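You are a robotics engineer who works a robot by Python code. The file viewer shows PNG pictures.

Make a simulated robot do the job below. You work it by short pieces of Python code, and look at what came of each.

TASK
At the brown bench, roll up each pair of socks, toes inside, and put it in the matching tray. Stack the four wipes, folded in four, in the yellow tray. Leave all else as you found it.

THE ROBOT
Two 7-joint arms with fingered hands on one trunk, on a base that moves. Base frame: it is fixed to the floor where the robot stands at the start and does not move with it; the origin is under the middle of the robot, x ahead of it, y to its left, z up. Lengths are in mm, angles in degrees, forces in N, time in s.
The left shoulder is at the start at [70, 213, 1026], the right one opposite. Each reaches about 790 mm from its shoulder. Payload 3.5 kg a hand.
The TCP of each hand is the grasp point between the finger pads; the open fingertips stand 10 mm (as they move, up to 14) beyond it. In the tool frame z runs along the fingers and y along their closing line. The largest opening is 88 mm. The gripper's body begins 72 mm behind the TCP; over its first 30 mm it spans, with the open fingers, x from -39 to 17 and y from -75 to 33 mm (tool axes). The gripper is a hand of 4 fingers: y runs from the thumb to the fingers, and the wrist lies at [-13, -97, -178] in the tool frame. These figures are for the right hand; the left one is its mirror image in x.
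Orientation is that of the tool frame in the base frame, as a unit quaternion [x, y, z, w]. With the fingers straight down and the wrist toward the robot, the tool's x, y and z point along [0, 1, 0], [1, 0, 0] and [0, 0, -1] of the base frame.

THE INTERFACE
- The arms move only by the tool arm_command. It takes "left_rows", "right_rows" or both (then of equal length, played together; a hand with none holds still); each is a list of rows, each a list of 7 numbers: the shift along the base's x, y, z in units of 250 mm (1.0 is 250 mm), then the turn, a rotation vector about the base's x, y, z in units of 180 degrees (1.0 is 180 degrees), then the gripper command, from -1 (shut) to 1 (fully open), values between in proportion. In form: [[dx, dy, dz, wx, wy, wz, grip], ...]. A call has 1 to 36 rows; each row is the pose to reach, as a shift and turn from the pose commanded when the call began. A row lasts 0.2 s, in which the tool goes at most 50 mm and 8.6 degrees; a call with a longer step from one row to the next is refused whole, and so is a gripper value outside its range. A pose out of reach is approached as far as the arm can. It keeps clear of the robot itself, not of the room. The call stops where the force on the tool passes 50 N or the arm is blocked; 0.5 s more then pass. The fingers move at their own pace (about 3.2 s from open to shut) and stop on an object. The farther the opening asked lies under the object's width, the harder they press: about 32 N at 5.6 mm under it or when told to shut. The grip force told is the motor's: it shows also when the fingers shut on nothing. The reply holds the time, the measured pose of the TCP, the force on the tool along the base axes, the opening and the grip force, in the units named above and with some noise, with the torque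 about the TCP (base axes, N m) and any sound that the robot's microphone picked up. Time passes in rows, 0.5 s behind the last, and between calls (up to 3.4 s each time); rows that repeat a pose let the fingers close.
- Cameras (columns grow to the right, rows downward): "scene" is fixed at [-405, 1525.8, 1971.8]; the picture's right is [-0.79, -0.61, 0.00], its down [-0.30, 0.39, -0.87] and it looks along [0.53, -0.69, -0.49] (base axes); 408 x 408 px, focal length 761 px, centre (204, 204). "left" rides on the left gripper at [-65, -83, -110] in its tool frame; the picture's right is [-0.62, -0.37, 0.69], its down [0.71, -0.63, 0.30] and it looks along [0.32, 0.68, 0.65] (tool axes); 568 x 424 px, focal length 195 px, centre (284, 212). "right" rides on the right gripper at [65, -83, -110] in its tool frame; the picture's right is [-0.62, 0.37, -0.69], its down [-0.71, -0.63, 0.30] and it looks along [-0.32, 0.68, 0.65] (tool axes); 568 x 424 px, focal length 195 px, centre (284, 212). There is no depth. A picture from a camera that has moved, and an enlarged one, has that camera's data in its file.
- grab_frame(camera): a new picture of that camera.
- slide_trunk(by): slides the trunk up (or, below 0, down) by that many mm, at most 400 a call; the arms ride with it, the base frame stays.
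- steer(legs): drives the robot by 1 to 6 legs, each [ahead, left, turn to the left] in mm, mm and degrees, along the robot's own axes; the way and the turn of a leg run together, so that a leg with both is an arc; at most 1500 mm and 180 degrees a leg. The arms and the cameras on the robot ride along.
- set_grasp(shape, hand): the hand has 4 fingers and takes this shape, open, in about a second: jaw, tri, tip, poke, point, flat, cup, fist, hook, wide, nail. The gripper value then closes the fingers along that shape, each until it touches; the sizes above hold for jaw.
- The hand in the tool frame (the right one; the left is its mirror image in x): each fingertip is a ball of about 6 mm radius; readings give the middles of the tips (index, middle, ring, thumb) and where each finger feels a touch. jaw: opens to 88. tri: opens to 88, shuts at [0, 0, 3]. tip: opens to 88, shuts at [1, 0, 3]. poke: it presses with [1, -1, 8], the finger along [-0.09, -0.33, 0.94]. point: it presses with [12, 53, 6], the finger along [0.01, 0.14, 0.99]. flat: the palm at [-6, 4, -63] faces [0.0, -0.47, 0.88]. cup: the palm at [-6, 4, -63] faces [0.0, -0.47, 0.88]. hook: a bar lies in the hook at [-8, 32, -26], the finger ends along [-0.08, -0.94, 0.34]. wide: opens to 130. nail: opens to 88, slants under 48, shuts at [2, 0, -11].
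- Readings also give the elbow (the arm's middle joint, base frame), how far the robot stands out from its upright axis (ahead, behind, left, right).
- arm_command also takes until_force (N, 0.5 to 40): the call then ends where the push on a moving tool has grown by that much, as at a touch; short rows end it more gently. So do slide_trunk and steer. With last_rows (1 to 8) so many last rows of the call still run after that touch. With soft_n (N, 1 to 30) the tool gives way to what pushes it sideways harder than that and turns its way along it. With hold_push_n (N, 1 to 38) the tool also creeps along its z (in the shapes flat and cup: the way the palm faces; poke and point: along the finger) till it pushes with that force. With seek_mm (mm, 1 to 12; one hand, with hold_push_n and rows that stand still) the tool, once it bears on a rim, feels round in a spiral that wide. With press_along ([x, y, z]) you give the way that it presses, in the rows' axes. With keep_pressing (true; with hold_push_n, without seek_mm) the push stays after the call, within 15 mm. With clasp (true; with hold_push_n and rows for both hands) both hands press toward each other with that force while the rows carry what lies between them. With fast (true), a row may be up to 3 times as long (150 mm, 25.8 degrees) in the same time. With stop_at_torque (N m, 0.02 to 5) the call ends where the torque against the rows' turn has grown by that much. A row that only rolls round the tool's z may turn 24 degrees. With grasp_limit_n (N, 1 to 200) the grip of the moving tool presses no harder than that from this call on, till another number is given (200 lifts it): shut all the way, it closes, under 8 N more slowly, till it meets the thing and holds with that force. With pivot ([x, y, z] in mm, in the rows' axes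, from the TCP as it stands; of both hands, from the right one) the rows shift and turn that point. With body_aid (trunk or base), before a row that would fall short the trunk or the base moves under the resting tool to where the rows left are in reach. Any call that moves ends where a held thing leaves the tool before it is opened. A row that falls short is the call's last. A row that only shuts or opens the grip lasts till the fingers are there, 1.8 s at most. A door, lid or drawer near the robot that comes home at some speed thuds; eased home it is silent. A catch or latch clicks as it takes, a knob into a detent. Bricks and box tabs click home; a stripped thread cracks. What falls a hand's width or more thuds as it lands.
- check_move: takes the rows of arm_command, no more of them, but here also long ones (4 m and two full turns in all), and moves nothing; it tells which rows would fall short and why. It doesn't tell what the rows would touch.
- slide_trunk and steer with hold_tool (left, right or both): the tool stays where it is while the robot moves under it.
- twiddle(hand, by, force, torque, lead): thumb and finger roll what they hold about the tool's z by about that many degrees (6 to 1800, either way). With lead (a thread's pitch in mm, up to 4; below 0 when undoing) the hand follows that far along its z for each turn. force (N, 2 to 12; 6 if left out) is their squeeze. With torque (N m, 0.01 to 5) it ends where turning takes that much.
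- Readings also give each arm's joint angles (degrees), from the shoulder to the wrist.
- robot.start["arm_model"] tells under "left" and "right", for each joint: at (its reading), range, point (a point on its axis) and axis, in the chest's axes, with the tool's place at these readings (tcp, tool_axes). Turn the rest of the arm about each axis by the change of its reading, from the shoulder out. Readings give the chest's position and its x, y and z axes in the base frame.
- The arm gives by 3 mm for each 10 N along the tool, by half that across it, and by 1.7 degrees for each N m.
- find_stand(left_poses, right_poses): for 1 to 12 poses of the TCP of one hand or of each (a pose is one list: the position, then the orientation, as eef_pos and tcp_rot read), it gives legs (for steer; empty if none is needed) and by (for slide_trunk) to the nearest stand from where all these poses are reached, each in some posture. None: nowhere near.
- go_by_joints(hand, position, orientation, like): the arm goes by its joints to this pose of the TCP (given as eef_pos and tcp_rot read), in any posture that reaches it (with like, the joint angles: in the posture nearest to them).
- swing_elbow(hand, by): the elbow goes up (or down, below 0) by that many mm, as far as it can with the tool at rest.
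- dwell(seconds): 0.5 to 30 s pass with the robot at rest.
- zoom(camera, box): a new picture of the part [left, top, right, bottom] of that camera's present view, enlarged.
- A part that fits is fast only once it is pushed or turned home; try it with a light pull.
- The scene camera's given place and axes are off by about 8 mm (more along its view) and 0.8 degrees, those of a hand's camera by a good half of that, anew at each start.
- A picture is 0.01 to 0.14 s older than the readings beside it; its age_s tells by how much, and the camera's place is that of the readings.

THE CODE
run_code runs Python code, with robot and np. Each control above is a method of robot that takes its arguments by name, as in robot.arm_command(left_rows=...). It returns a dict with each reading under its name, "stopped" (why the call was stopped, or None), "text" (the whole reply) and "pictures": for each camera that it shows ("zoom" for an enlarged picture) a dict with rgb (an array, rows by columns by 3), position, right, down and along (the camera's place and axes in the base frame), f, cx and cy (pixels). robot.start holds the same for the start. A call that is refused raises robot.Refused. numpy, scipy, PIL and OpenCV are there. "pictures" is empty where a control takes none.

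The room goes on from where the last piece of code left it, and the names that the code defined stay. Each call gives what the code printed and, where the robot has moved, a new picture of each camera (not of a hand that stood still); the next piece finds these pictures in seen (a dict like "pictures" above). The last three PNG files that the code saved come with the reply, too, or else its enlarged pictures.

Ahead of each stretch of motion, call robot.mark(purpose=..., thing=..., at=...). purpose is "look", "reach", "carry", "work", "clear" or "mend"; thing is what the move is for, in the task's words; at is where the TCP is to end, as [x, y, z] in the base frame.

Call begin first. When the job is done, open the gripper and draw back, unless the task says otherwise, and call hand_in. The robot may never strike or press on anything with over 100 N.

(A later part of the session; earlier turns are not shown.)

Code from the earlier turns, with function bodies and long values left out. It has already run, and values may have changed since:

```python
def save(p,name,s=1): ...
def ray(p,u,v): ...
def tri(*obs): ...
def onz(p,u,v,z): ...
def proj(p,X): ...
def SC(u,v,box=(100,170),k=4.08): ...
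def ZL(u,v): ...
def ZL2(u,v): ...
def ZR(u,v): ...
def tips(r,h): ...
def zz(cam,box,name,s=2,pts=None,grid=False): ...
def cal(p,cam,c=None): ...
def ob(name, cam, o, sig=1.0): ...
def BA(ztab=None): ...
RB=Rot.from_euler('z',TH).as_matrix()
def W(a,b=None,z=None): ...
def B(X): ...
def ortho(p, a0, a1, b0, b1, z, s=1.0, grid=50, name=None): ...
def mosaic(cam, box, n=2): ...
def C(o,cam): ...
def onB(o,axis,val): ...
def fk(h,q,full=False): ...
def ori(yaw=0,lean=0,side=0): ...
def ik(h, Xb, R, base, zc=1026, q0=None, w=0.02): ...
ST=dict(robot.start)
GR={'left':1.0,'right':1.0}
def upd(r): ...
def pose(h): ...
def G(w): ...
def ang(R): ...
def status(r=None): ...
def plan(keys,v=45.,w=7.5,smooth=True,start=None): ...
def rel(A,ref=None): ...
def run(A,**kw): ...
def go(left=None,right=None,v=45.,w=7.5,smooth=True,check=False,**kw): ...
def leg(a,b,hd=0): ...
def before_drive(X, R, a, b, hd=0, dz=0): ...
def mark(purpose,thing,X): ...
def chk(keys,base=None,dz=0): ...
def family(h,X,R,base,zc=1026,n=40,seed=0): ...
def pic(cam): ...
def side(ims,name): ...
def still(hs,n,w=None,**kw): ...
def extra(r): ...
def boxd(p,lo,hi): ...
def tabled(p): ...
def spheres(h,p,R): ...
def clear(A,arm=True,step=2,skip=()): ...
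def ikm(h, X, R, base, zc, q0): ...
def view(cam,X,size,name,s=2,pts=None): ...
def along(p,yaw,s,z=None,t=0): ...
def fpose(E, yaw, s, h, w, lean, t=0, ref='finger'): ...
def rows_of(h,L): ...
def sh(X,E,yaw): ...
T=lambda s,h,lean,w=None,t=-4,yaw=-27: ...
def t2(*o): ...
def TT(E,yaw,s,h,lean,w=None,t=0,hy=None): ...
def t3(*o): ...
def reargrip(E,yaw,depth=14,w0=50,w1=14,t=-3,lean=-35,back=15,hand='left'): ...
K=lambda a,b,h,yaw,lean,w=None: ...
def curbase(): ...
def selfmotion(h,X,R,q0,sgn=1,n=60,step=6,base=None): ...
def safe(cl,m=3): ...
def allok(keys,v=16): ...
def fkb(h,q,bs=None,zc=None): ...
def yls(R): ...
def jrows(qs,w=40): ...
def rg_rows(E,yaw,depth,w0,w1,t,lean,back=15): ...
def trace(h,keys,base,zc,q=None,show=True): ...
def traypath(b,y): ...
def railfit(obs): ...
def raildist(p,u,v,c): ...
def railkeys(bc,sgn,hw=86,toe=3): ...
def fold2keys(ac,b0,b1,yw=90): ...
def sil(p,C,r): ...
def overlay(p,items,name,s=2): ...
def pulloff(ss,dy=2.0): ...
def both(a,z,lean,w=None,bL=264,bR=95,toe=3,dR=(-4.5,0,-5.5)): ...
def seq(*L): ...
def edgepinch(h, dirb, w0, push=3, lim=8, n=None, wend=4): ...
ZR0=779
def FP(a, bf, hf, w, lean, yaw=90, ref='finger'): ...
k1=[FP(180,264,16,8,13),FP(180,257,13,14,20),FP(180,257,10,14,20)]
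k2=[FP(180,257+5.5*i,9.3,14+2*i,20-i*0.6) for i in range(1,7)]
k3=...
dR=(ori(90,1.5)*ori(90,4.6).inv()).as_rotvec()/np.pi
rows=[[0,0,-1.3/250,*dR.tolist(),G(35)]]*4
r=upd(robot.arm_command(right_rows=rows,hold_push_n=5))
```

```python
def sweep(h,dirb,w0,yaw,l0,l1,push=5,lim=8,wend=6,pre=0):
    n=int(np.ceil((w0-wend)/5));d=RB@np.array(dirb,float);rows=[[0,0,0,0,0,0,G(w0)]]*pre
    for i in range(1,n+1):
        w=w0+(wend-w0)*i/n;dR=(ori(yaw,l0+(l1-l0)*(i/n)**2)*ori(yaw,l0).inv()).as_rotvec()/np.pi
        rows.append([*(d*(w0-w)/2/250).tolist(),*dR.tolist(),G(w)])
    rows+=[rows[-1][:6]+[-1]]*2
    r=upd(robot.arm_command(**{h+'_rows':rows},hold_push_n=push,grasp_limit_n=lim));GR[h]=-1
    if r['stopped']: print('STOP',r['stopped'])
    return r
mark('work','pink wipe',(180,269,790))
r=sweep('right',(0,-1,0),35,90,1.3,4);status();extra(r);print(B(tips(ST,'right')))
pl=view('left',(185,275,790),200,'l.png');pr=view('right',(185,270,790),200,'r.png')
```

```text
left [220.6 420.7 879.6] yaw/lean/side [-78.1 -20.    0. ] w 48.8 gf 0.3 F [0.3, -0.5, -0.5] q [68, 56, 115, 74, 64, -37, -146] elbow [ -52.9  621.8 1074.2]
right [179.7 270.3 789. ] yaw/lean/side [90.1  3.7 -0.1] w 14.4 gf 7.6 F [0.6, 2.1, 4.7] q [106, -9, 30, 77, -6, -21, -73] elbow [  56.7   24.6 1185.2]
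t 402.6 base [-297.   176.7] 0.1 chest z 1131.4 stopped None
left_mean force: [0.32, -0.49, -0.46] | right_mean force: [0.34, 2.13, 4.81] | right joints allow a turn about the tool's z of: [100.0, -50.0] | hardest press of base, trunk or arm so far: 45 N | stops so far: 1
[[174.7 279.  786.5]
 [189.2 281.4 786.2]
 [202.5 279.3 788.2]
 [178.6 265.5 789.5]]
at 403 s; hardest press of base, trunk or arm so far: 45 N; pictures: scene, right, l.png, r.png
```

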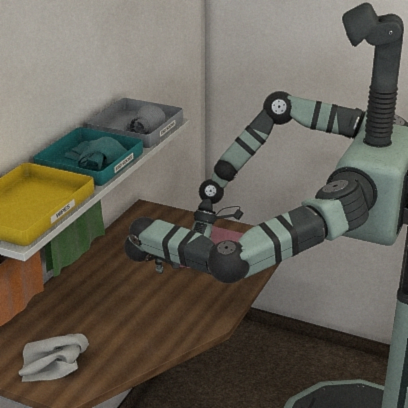

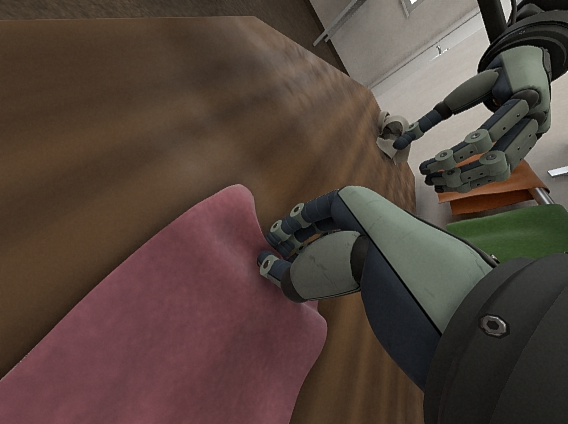

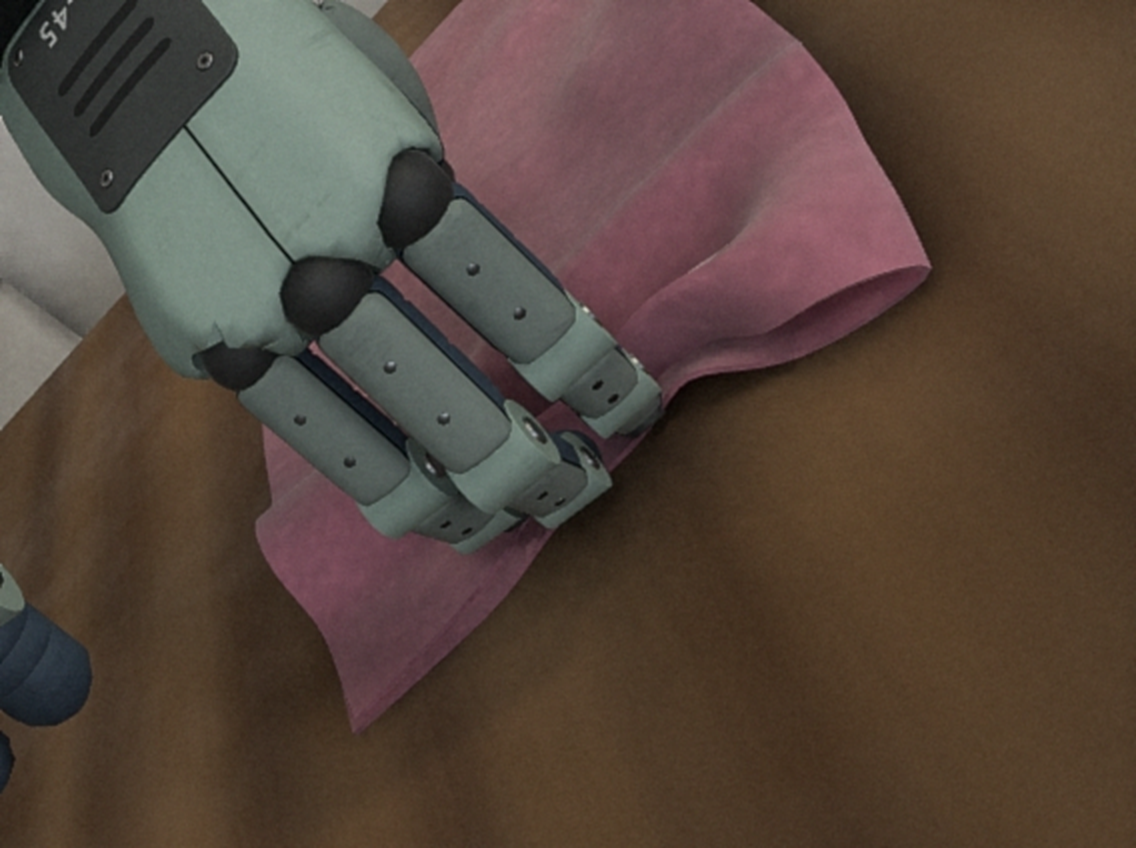

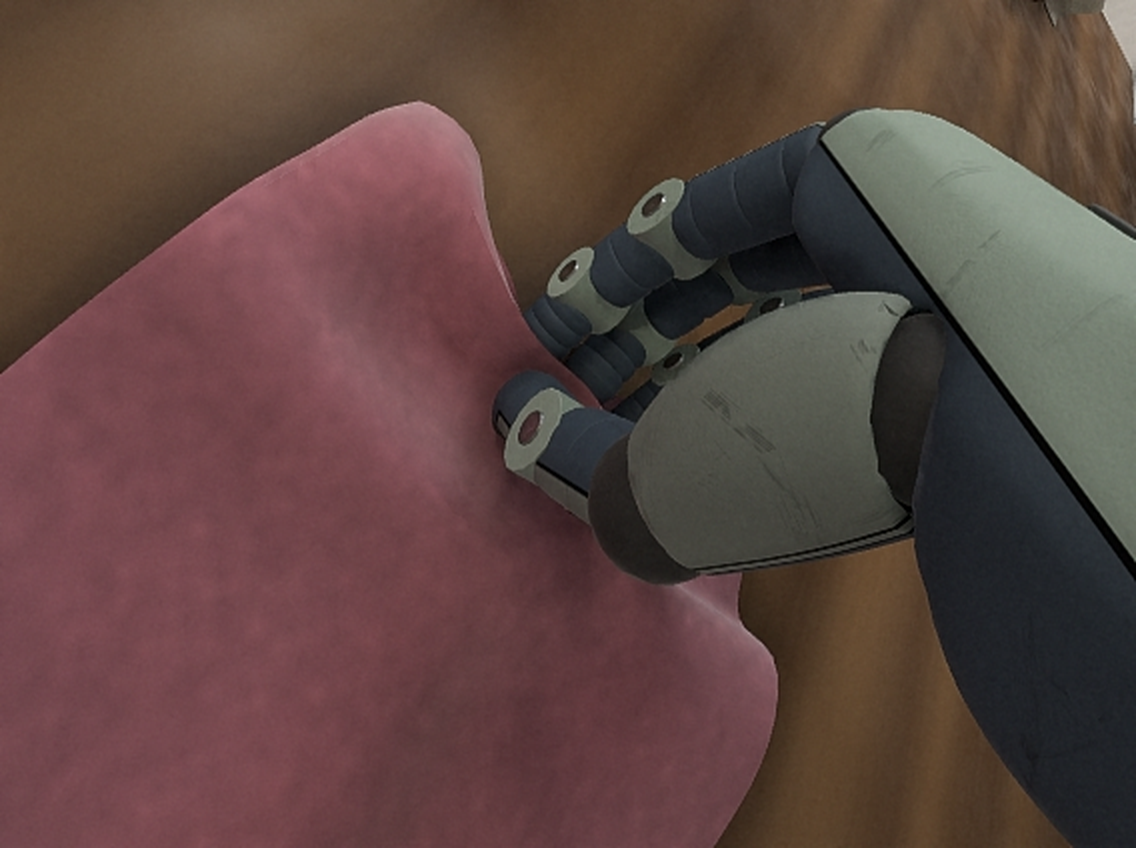

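```python
L=[((180,270,790.5),ori(90,3.5),0)]*2+[((180,270,792),ori(90,3),0),((180,269,797),ori(90,2),0),((180,268,806),ori(90,0),0),((180,264,820),ori(90,-3),0)]
mark('work','pink wipe',(180,80,805))
r=run(rows_of('right',L),grasp_limit_n=10);status();print(B(tips(ST,'right')))
pl=view('left',(185,265,800),220,'l.png');pr=view('right',(185,260,800),220,'r.png')
```

```text
left [220.7 420.6 879.6] yaw/lean/side [-78.1 -20.    0. ] w 48.8 gf 0.0 F [0.3, -0.1, -0.6] q [68, 56, 115, 74, 64, -37, -146] elbow [ -52.9  621.8 1074.2]
right [179.9 262.6 818.6] yaw/lean/side [89.8 -2.5 -0.2] w 6.1 gf 9.8 F [0.6, 0.7, 0.2] q [109, -3, 31, 83, -11, -19, -74] elbow [  57.7   -5.5 1201.8]
t 404.4 base [-297.   176.6] 0.1 chest z 1131.3 stopped None
[[174.7 270.1 815.6]
 [189.5 270.7 815.5]
 [202.4 267.  818. ]
 [178.8 258.9 817.4]]
at 404 s; hardest press of base, trunk or arm so far: 45 N; pictures: scene, right, l.png, r.png
```

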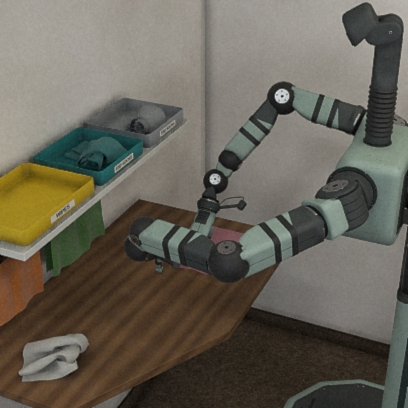

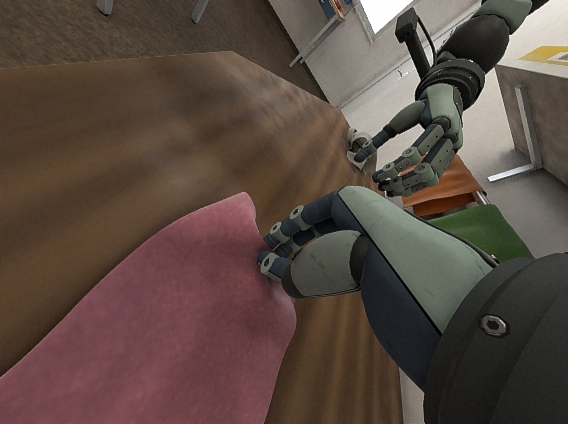

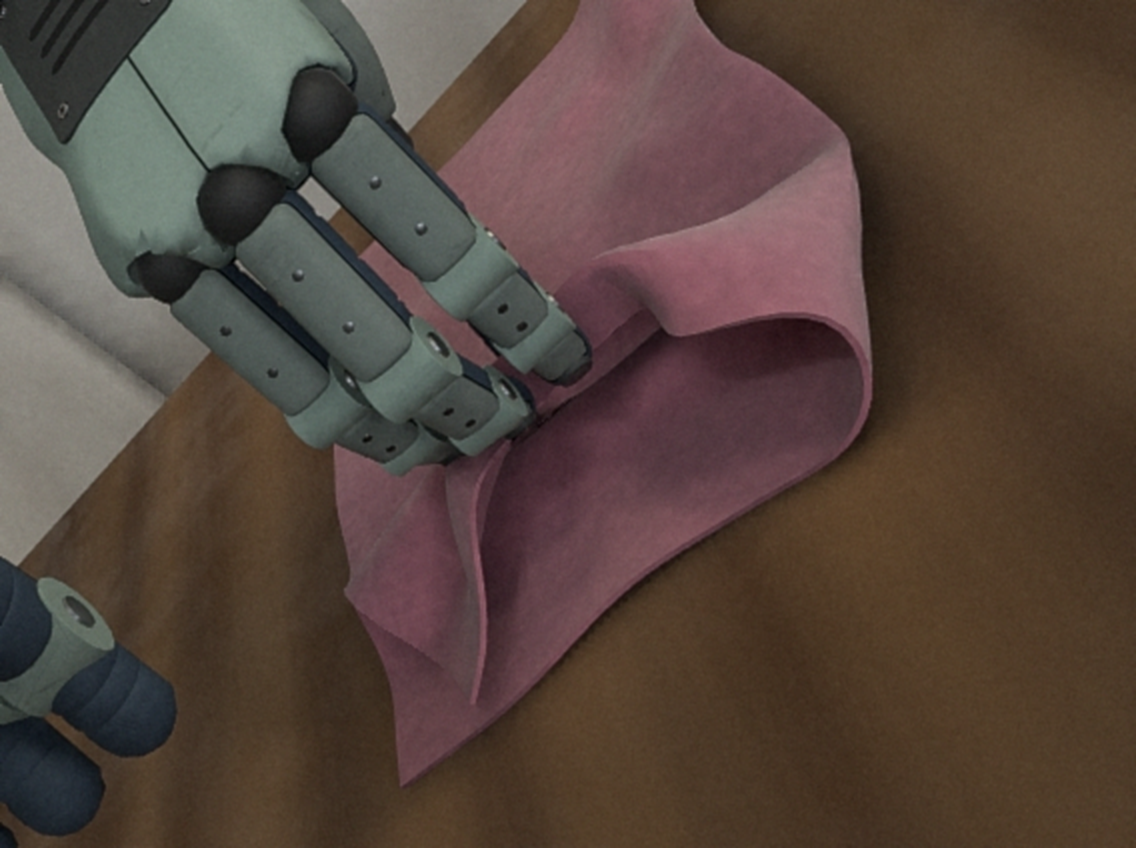

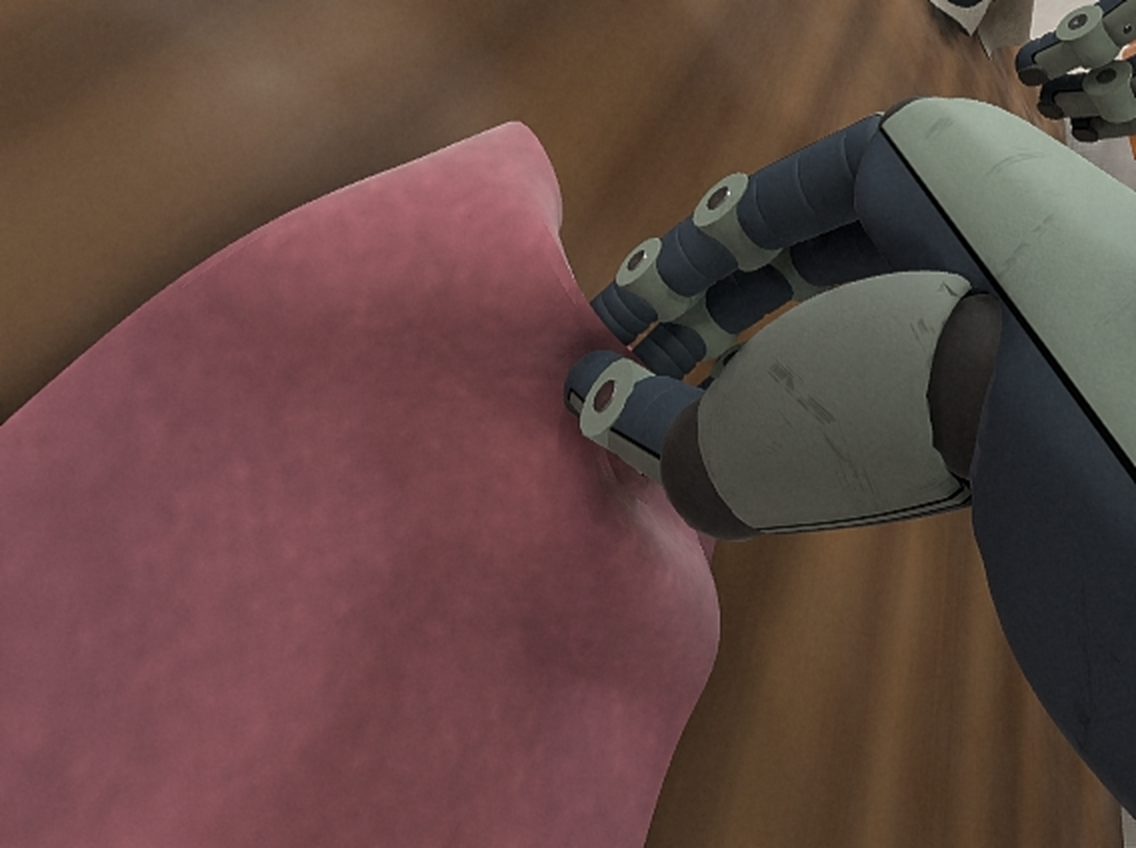

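```python
pl0=pic('left');pr0=pic('right')
side([ortho(pl0,100,280,180,330,782,4,25),ortho(pr0,100,280,180,330,782,4,25)],'o.png')
print([onB((pl,u/2,v/2),2,782).tolist() for u,v in[(402,785),(520,690),(620,597),(720,527),(830,462)]])
```

```text
[[258.1, 301.0, 782.0], [224.6, 299.9, 782.0], [197.8, 295.9, 782.0], [174.9, 297.7, 782.0], [153.3, 302.2, 782.0]]
at 404 s; hardest press of base, trunk or arm so far: 45 N; pictures: o.png
```

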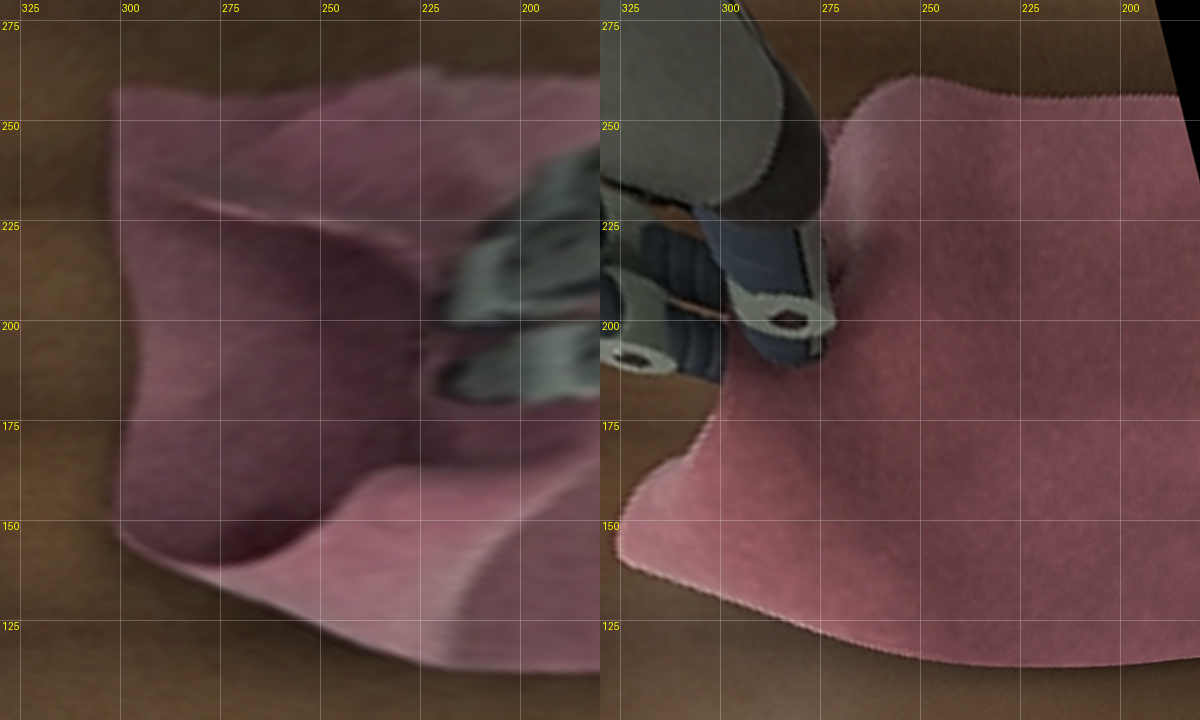

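```python
ZR0=778.6
mark('mend','pink wipe',(180,283,790))
L=[FP(180,257,24,0,-3,ref='thumb'),FP(180,256,14,0,-5,ref='thumb')]+[FP(180,255,11.5-0.15*i,8+5.2*i,-7,ref='thumb') for i in range(1,8)]+[FP(180,255,10.5,45,-3,ref='thumb'),FP(180,255,10,45,1,ref='thumb'),FP(180,255,9.8,45,3.2,ref='thumb')]
r=run(rows_of('right',L))
r=still(['right'],3,hold_push_n=4);status();print(B(tips(ST,'right')),ST['right_wrist_torque'])
pl=view('left',(185,280,785),200,'l.png');pr=view('right',(185,280,790),160,'r.png')
```

```text
left [220.5 420.6 879.7] yaw/lean/side [-78.1 -20.    0. ] w 48.8 gf 0.1 F [0.2, -0.5, -0.5] q [68, 56, 115, 74, 64, -37, -146] elbow [ -52.9  621.8 1074.2]
right [180.5 284.2 790. ] yaw/lean/side [89.8  3.1  0.2] w 44.8 gf 0.0 F [-0.4, 0.2, 3.9] q [105, -11, 30, 75, -6, -21, -71] elbow [  55.4   33.2 1181. ]
t 408.1 base [-297.   176.6] 0.1 chest z 1131.6 stopped None
[[175.4 311.9 785. ]
 [190.  312.5 786. ]
 [204.2 313.6 787.2]
 [180.  255.4 788.8]] [-0.01, 0.13, 0.1]
at 408 s; hardest press of base, trunk or arm so far: 45 N; pictures: scene, right, l.png, r.png
```

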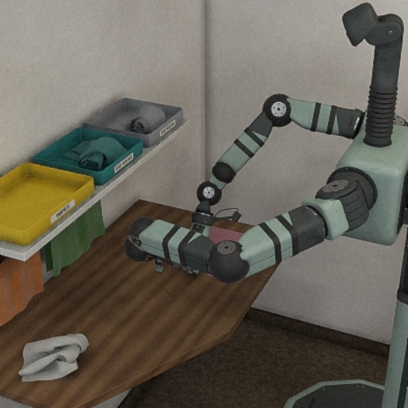

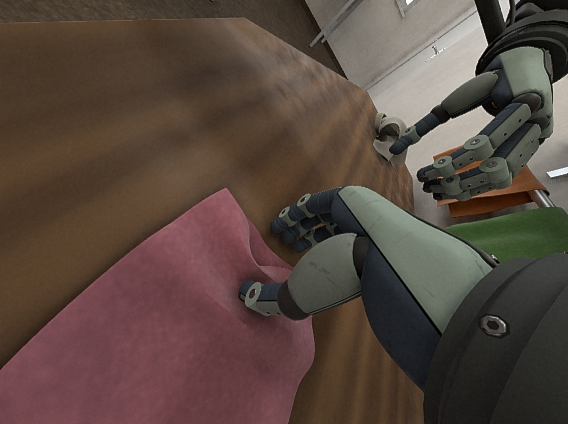

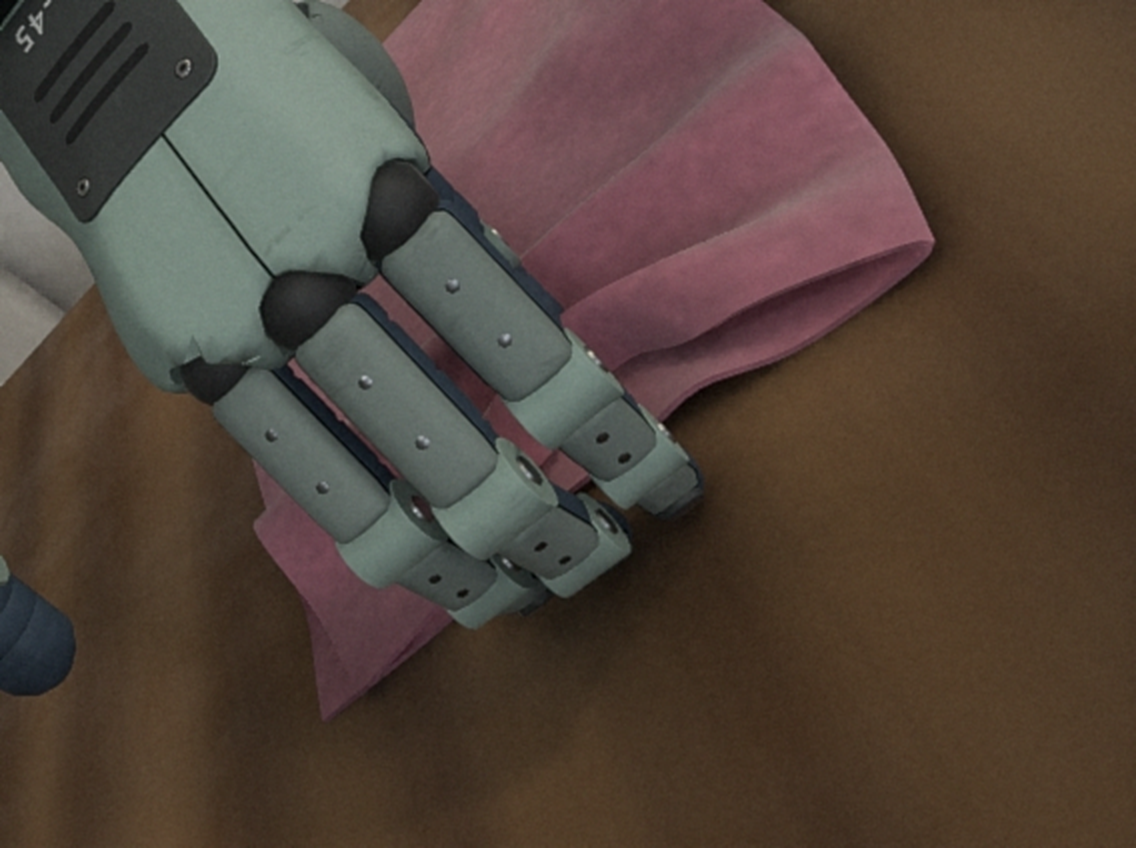

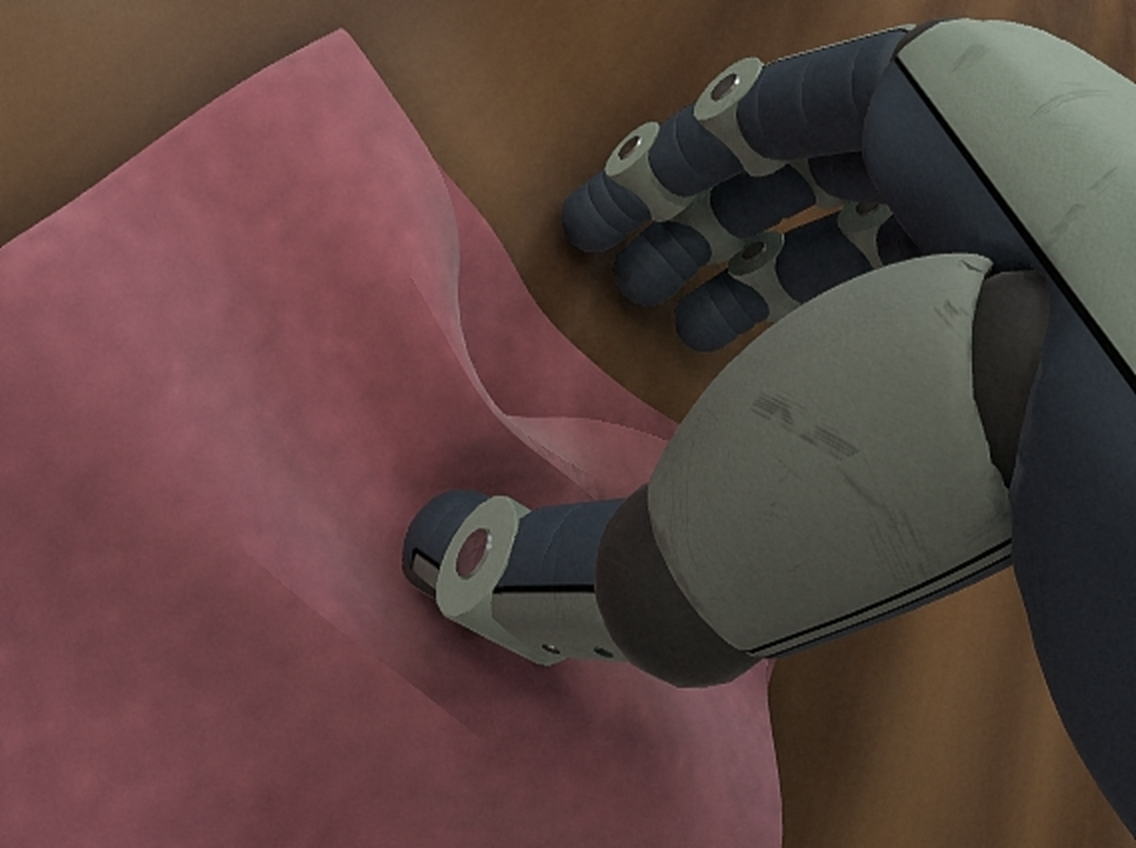

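```python
mark('work','pink wipe',(180,265,790))
r=sweep('right',(0,-1,0),45,90,2.7,7.5,push=4,lim=15,wend=6);status();extra(r);print(B(tips(ST,'right')))
pl=view('left',(185,270,790),200,'l.png');pr=view('right',(185,270,790),200,'r.png')
```

```text
left [220.6 420.5 879.7] yaw/lean/side [-78.1 -20.    0. ] w 48.8 gf 0.1 F [0.0, -0.5, -0.6] q [68, 56, 115, 74, 64, -37, -146] elbow [ -52.9  621.8 1074.2]
right [179.8 265.2 790. ] yaw/lean/side [89.8  7.9 -0. ] w 7.6 gf 15.4 F [0.7, 1.9, 4.7] q [107, -12, 28, 76, -4, -22, -70] elbow [  52.3   37.  1192. ]
t 410.6 base [-297.   176.7] 0.1 chest z 1131.6 stopped None
left_mean force: [0.13, -0.52, -0.52] | right_mean force: [0.78, 2.26, 5.22] | right_touch: [[7.5, 9.5, 10.3], -, -, -] | right joints allow a turn about the tool's z of: [70.0, -50.0] | hardest press of base, trunk or arm so far: 45 N | stops so far: 1
[[175.6 273.4 785. ]
 [189.  271.7 786.5]
 [202.5 270.4 789.2]
 [178.2 263.5 789.4]]
at 411 s; hardest press of base, trunk or arm so far: 45 N; pictures: scene, right, l.png, r.png
```

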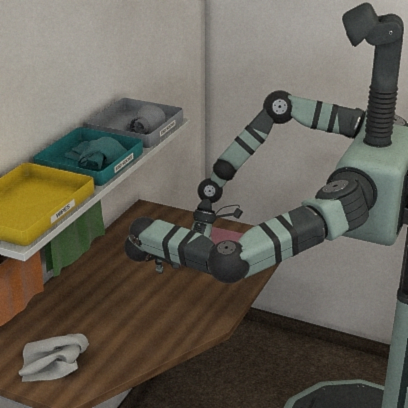

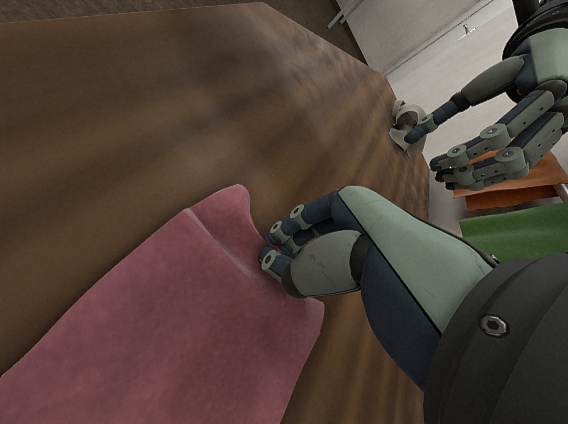

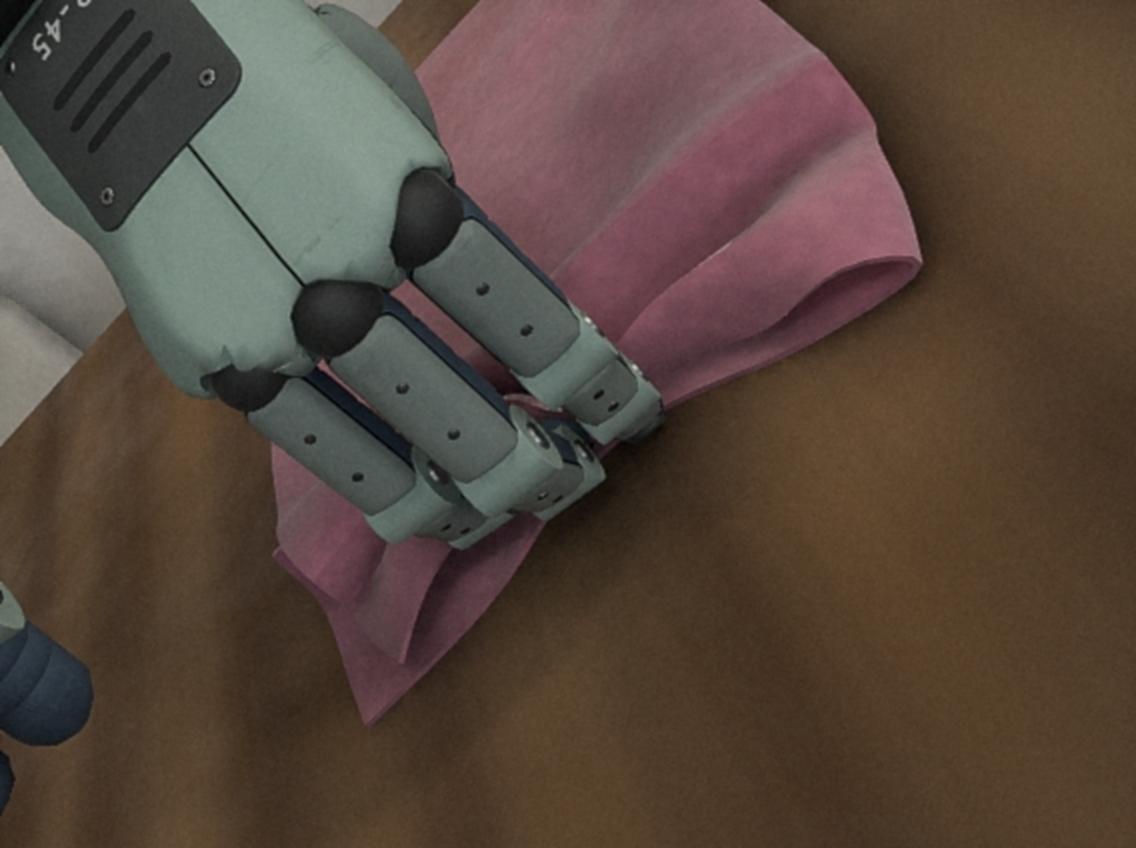

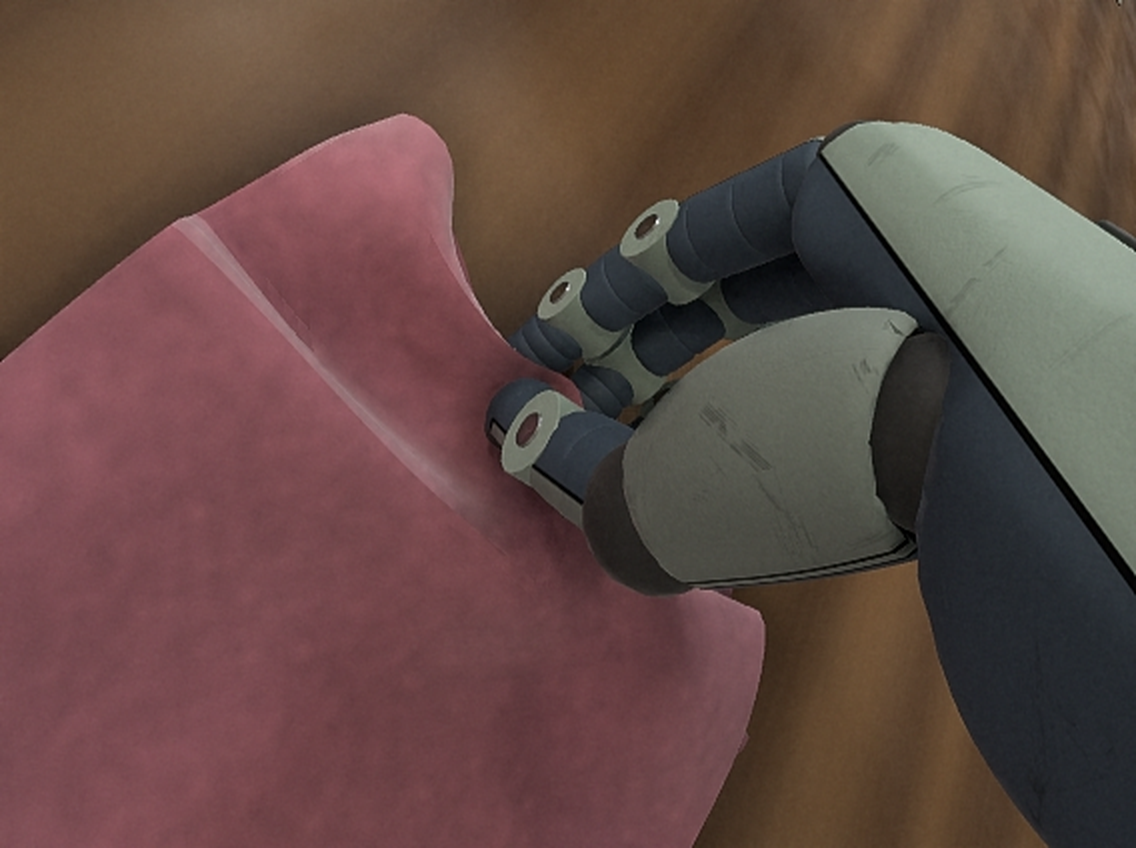

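```python
L=[((180,265,791.5),ori(90,7.5),0),((180,265,793),ori(90,7),0),((180,265,798),ori(90,5),0),((180,264,806),ori(90,3),0),((180,261,818),ori(90,0),0)]
mark('work','pink wipe',(180,80,805))
r=run(rows_of('right',L));status();print(B(tips(ST,'right')))
pl=view('left',(185,265,800),220,'l.png');pr=view('right',(185,260,800),220,'r.png')
```

```text
left [220.7 421.3 879.3] yaw/lean/side [-78.1 -19.9  -0.1] w 48.8 gf 0.0 F [0.4, -0.5, -0.3] q [68, 56, 115, 74, 64, -37, -146] elbow [ -52.9  621.8 1074.2]
right [179.9 260.6 816.2] yaw/lean/side [90.1 -0.   0.2] w 3.1 gf 15.3 F [0.5, 0.6, 0.3] q [109, -5, 30, 82, -10, -20, -73] elbow [  55.7    3.5 1204.8]
t 412.2 base [-297.   176.6] 0.1 chest z 1131.5 stopped None
[[174.8 269.6 812.7]
 [188.8 266.3 814.3]
 [203.  262.8 816.3]
 [178.1 259.4 816.3]]
at 412 s; hardest press of base, trunk or arm so far: 45 N; pictures: scene, right, l.png, r.png
```

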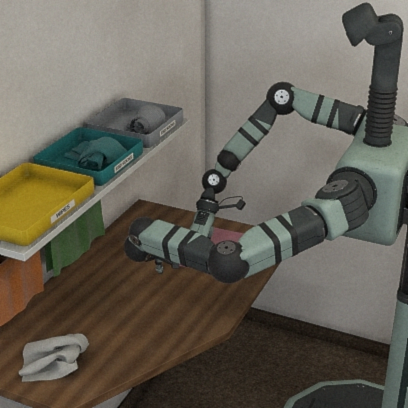

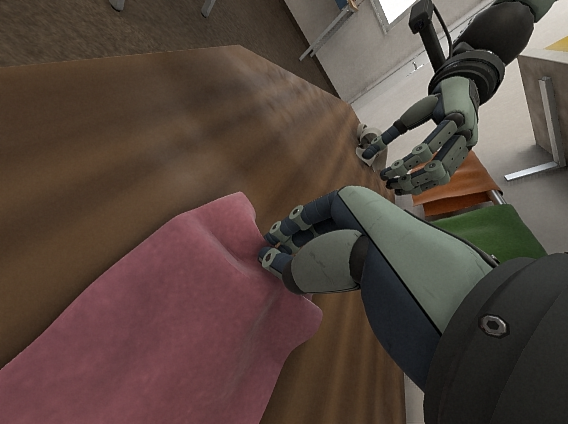

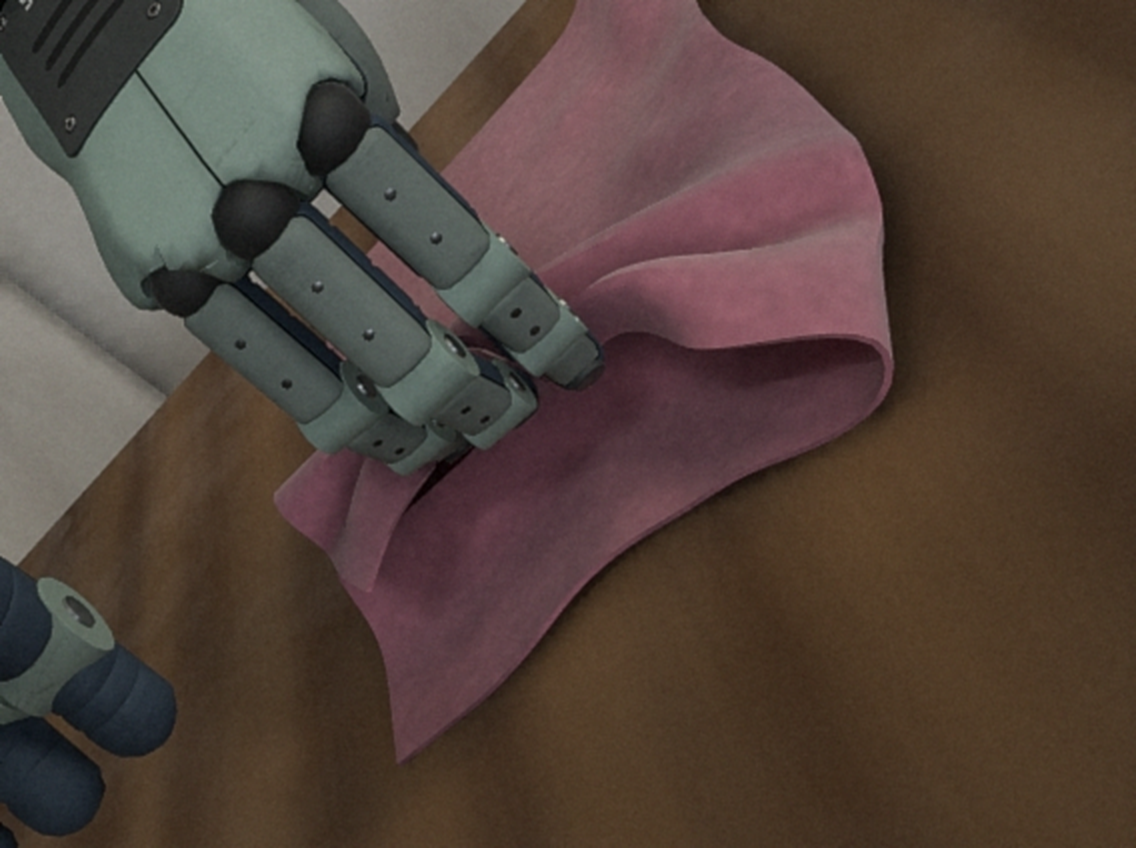

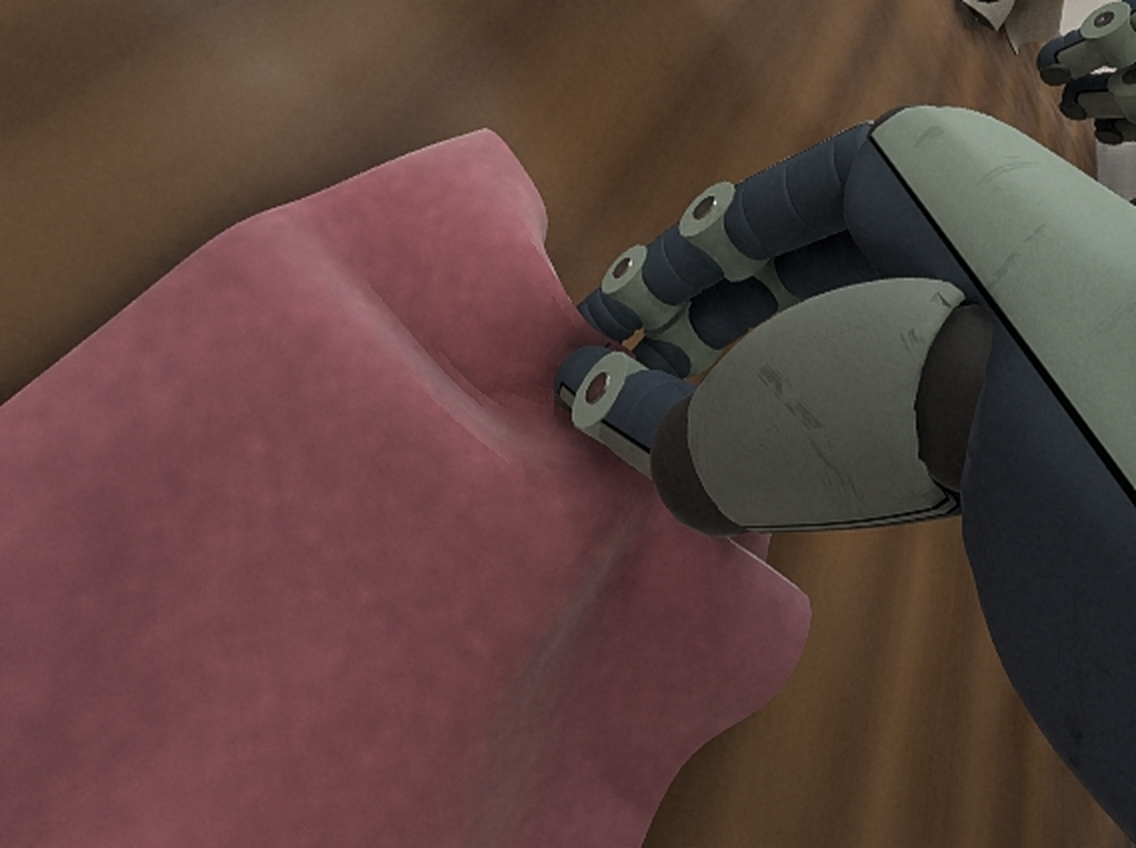

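```python
mark('mend','pink wipe',(180,282,795))
L=[FP(180,264,30,0,-3,ref='thumb'),FP(180,270,22,0,-6,ref='thumb'),FP(180,275,15,0,-8,ref='thumb'),FP(180,277,13,0,-9,ref='thumb')]+[FP(180,277,13,6+5*i,-9,ref='thumb') for i in range(1,4)]
run(rows_of('right',L))
kr=[((180,290,820),ori(90,-9),26),((175,190,850),ori(80,-18),34),((140,60,845),ori(62,-28),36)]
if allok({'right':kr},v=35):
    mark('reach','pink wipe',kr[-1][0])
    go(right=kr,v=[14,40,35]);status()
    pl=view('left',(185,200,790),380,'l.png');pr=view('right',(150,80,790),260,'r.png')
```

```text
left [221.  420.5 879.2] yaw/lean/side [-78.1 -19.9  -0.1] w 48.8 gf 0.1 F [0.3, -0.8, -0.6] q [68, 56, 115, 74, 64, -37, -147] elbow [ -51.9  621.8 1074. ]
right [140.3  60.2 845.6] yaw/lean/side [ 62.4 -28.3  -0.3] w 35.3 gf 0.0 F [0.3, 1.9, 1.0] q [112, 44, 12, 118, -38, -2, -101] elbow [ -18.6 -236.8 1188. ]
t 416.4 base [-297.   176.7] 0.1 chest z 1131.5 stopped None
at 416 s; hardest press of base, trunk or arm so far: 45 N; pictures: scene, right, l.png, r.png
```

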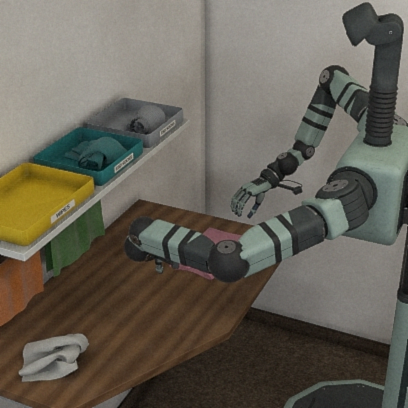

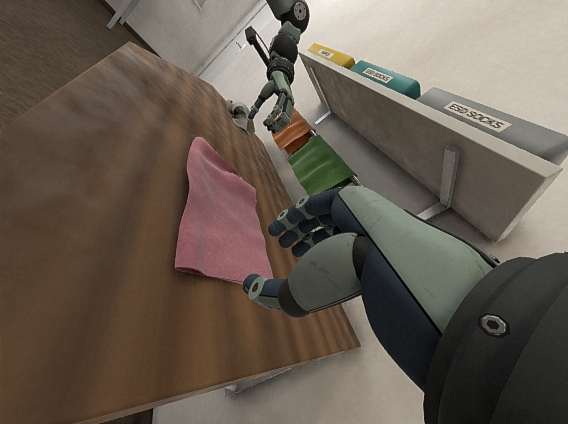

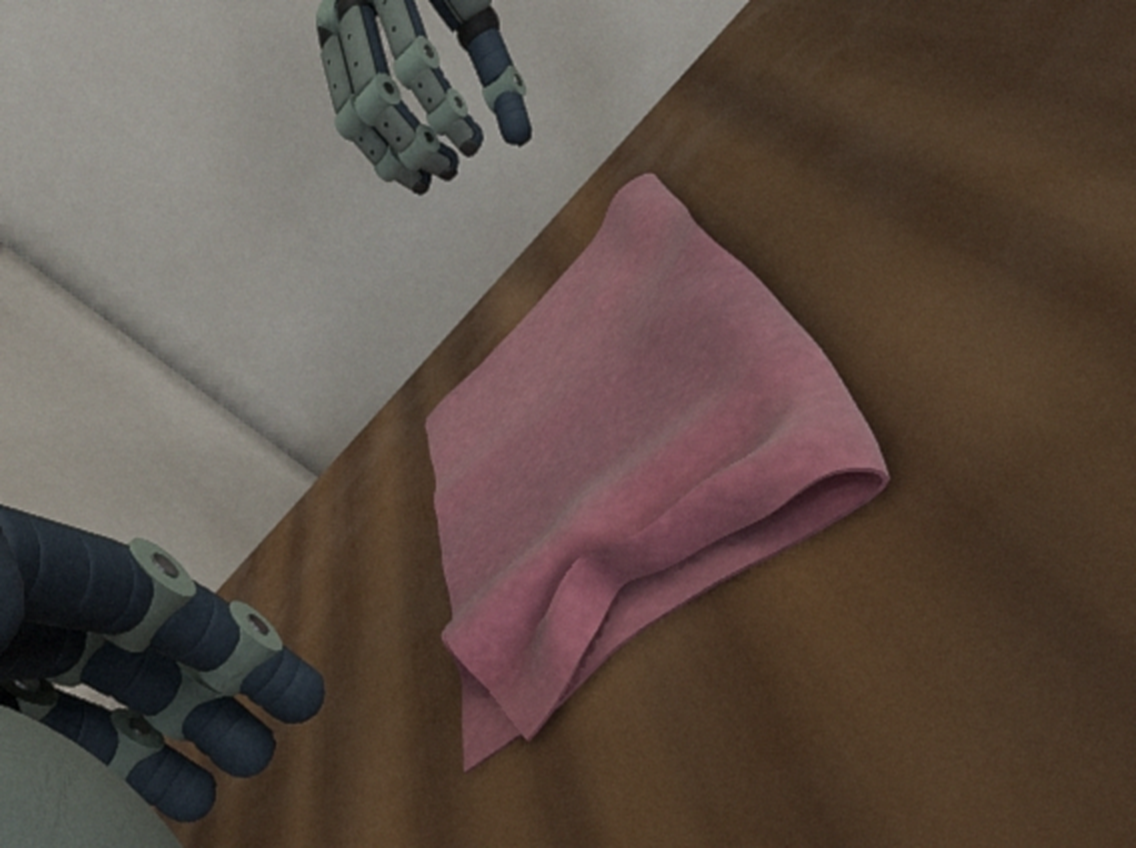

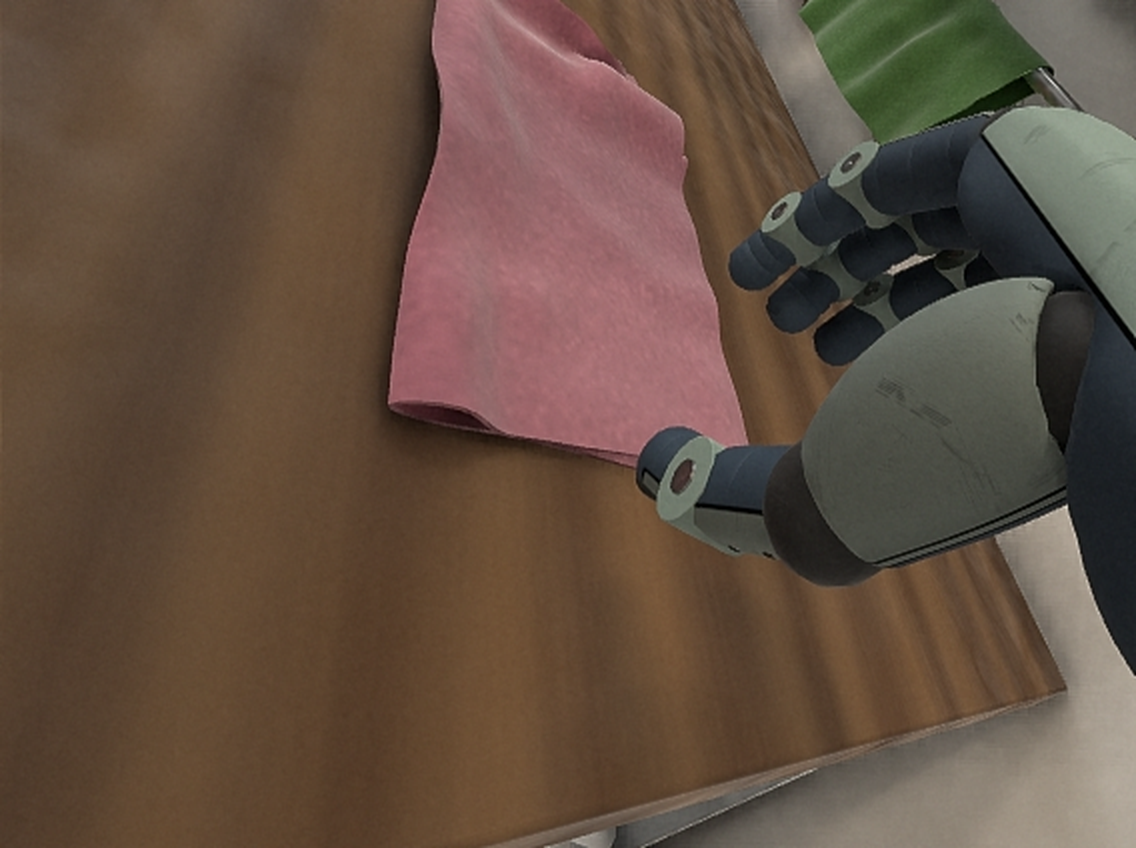

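```python
print('RF apex',t3((pl,653,175),(pr,390,402)))
print('loop end',t3((pl,600,237),(pr,492,430)))
pr0=pic('right');pl0=pic('left')
side([ortho(pl0,90,290,30,340,783,2,25),ortho(pr0,90,290,30,340,781,2,25)],'o.png')
pr1=view('right',(125,70,790),90,'r.png')
pl1=view('left',(190,270,790),200,'l.png')
```

```text
RF apex (array([106.9,  77. , 786.3]), [1.6, 1.6])
loop end (array([135.9,  78.8, 783.7]), [3.1, 3.1])
at 416 s; hardest press of base, trunk or arm so far: 45 N; pictures: o.png, r.png, l.png
```

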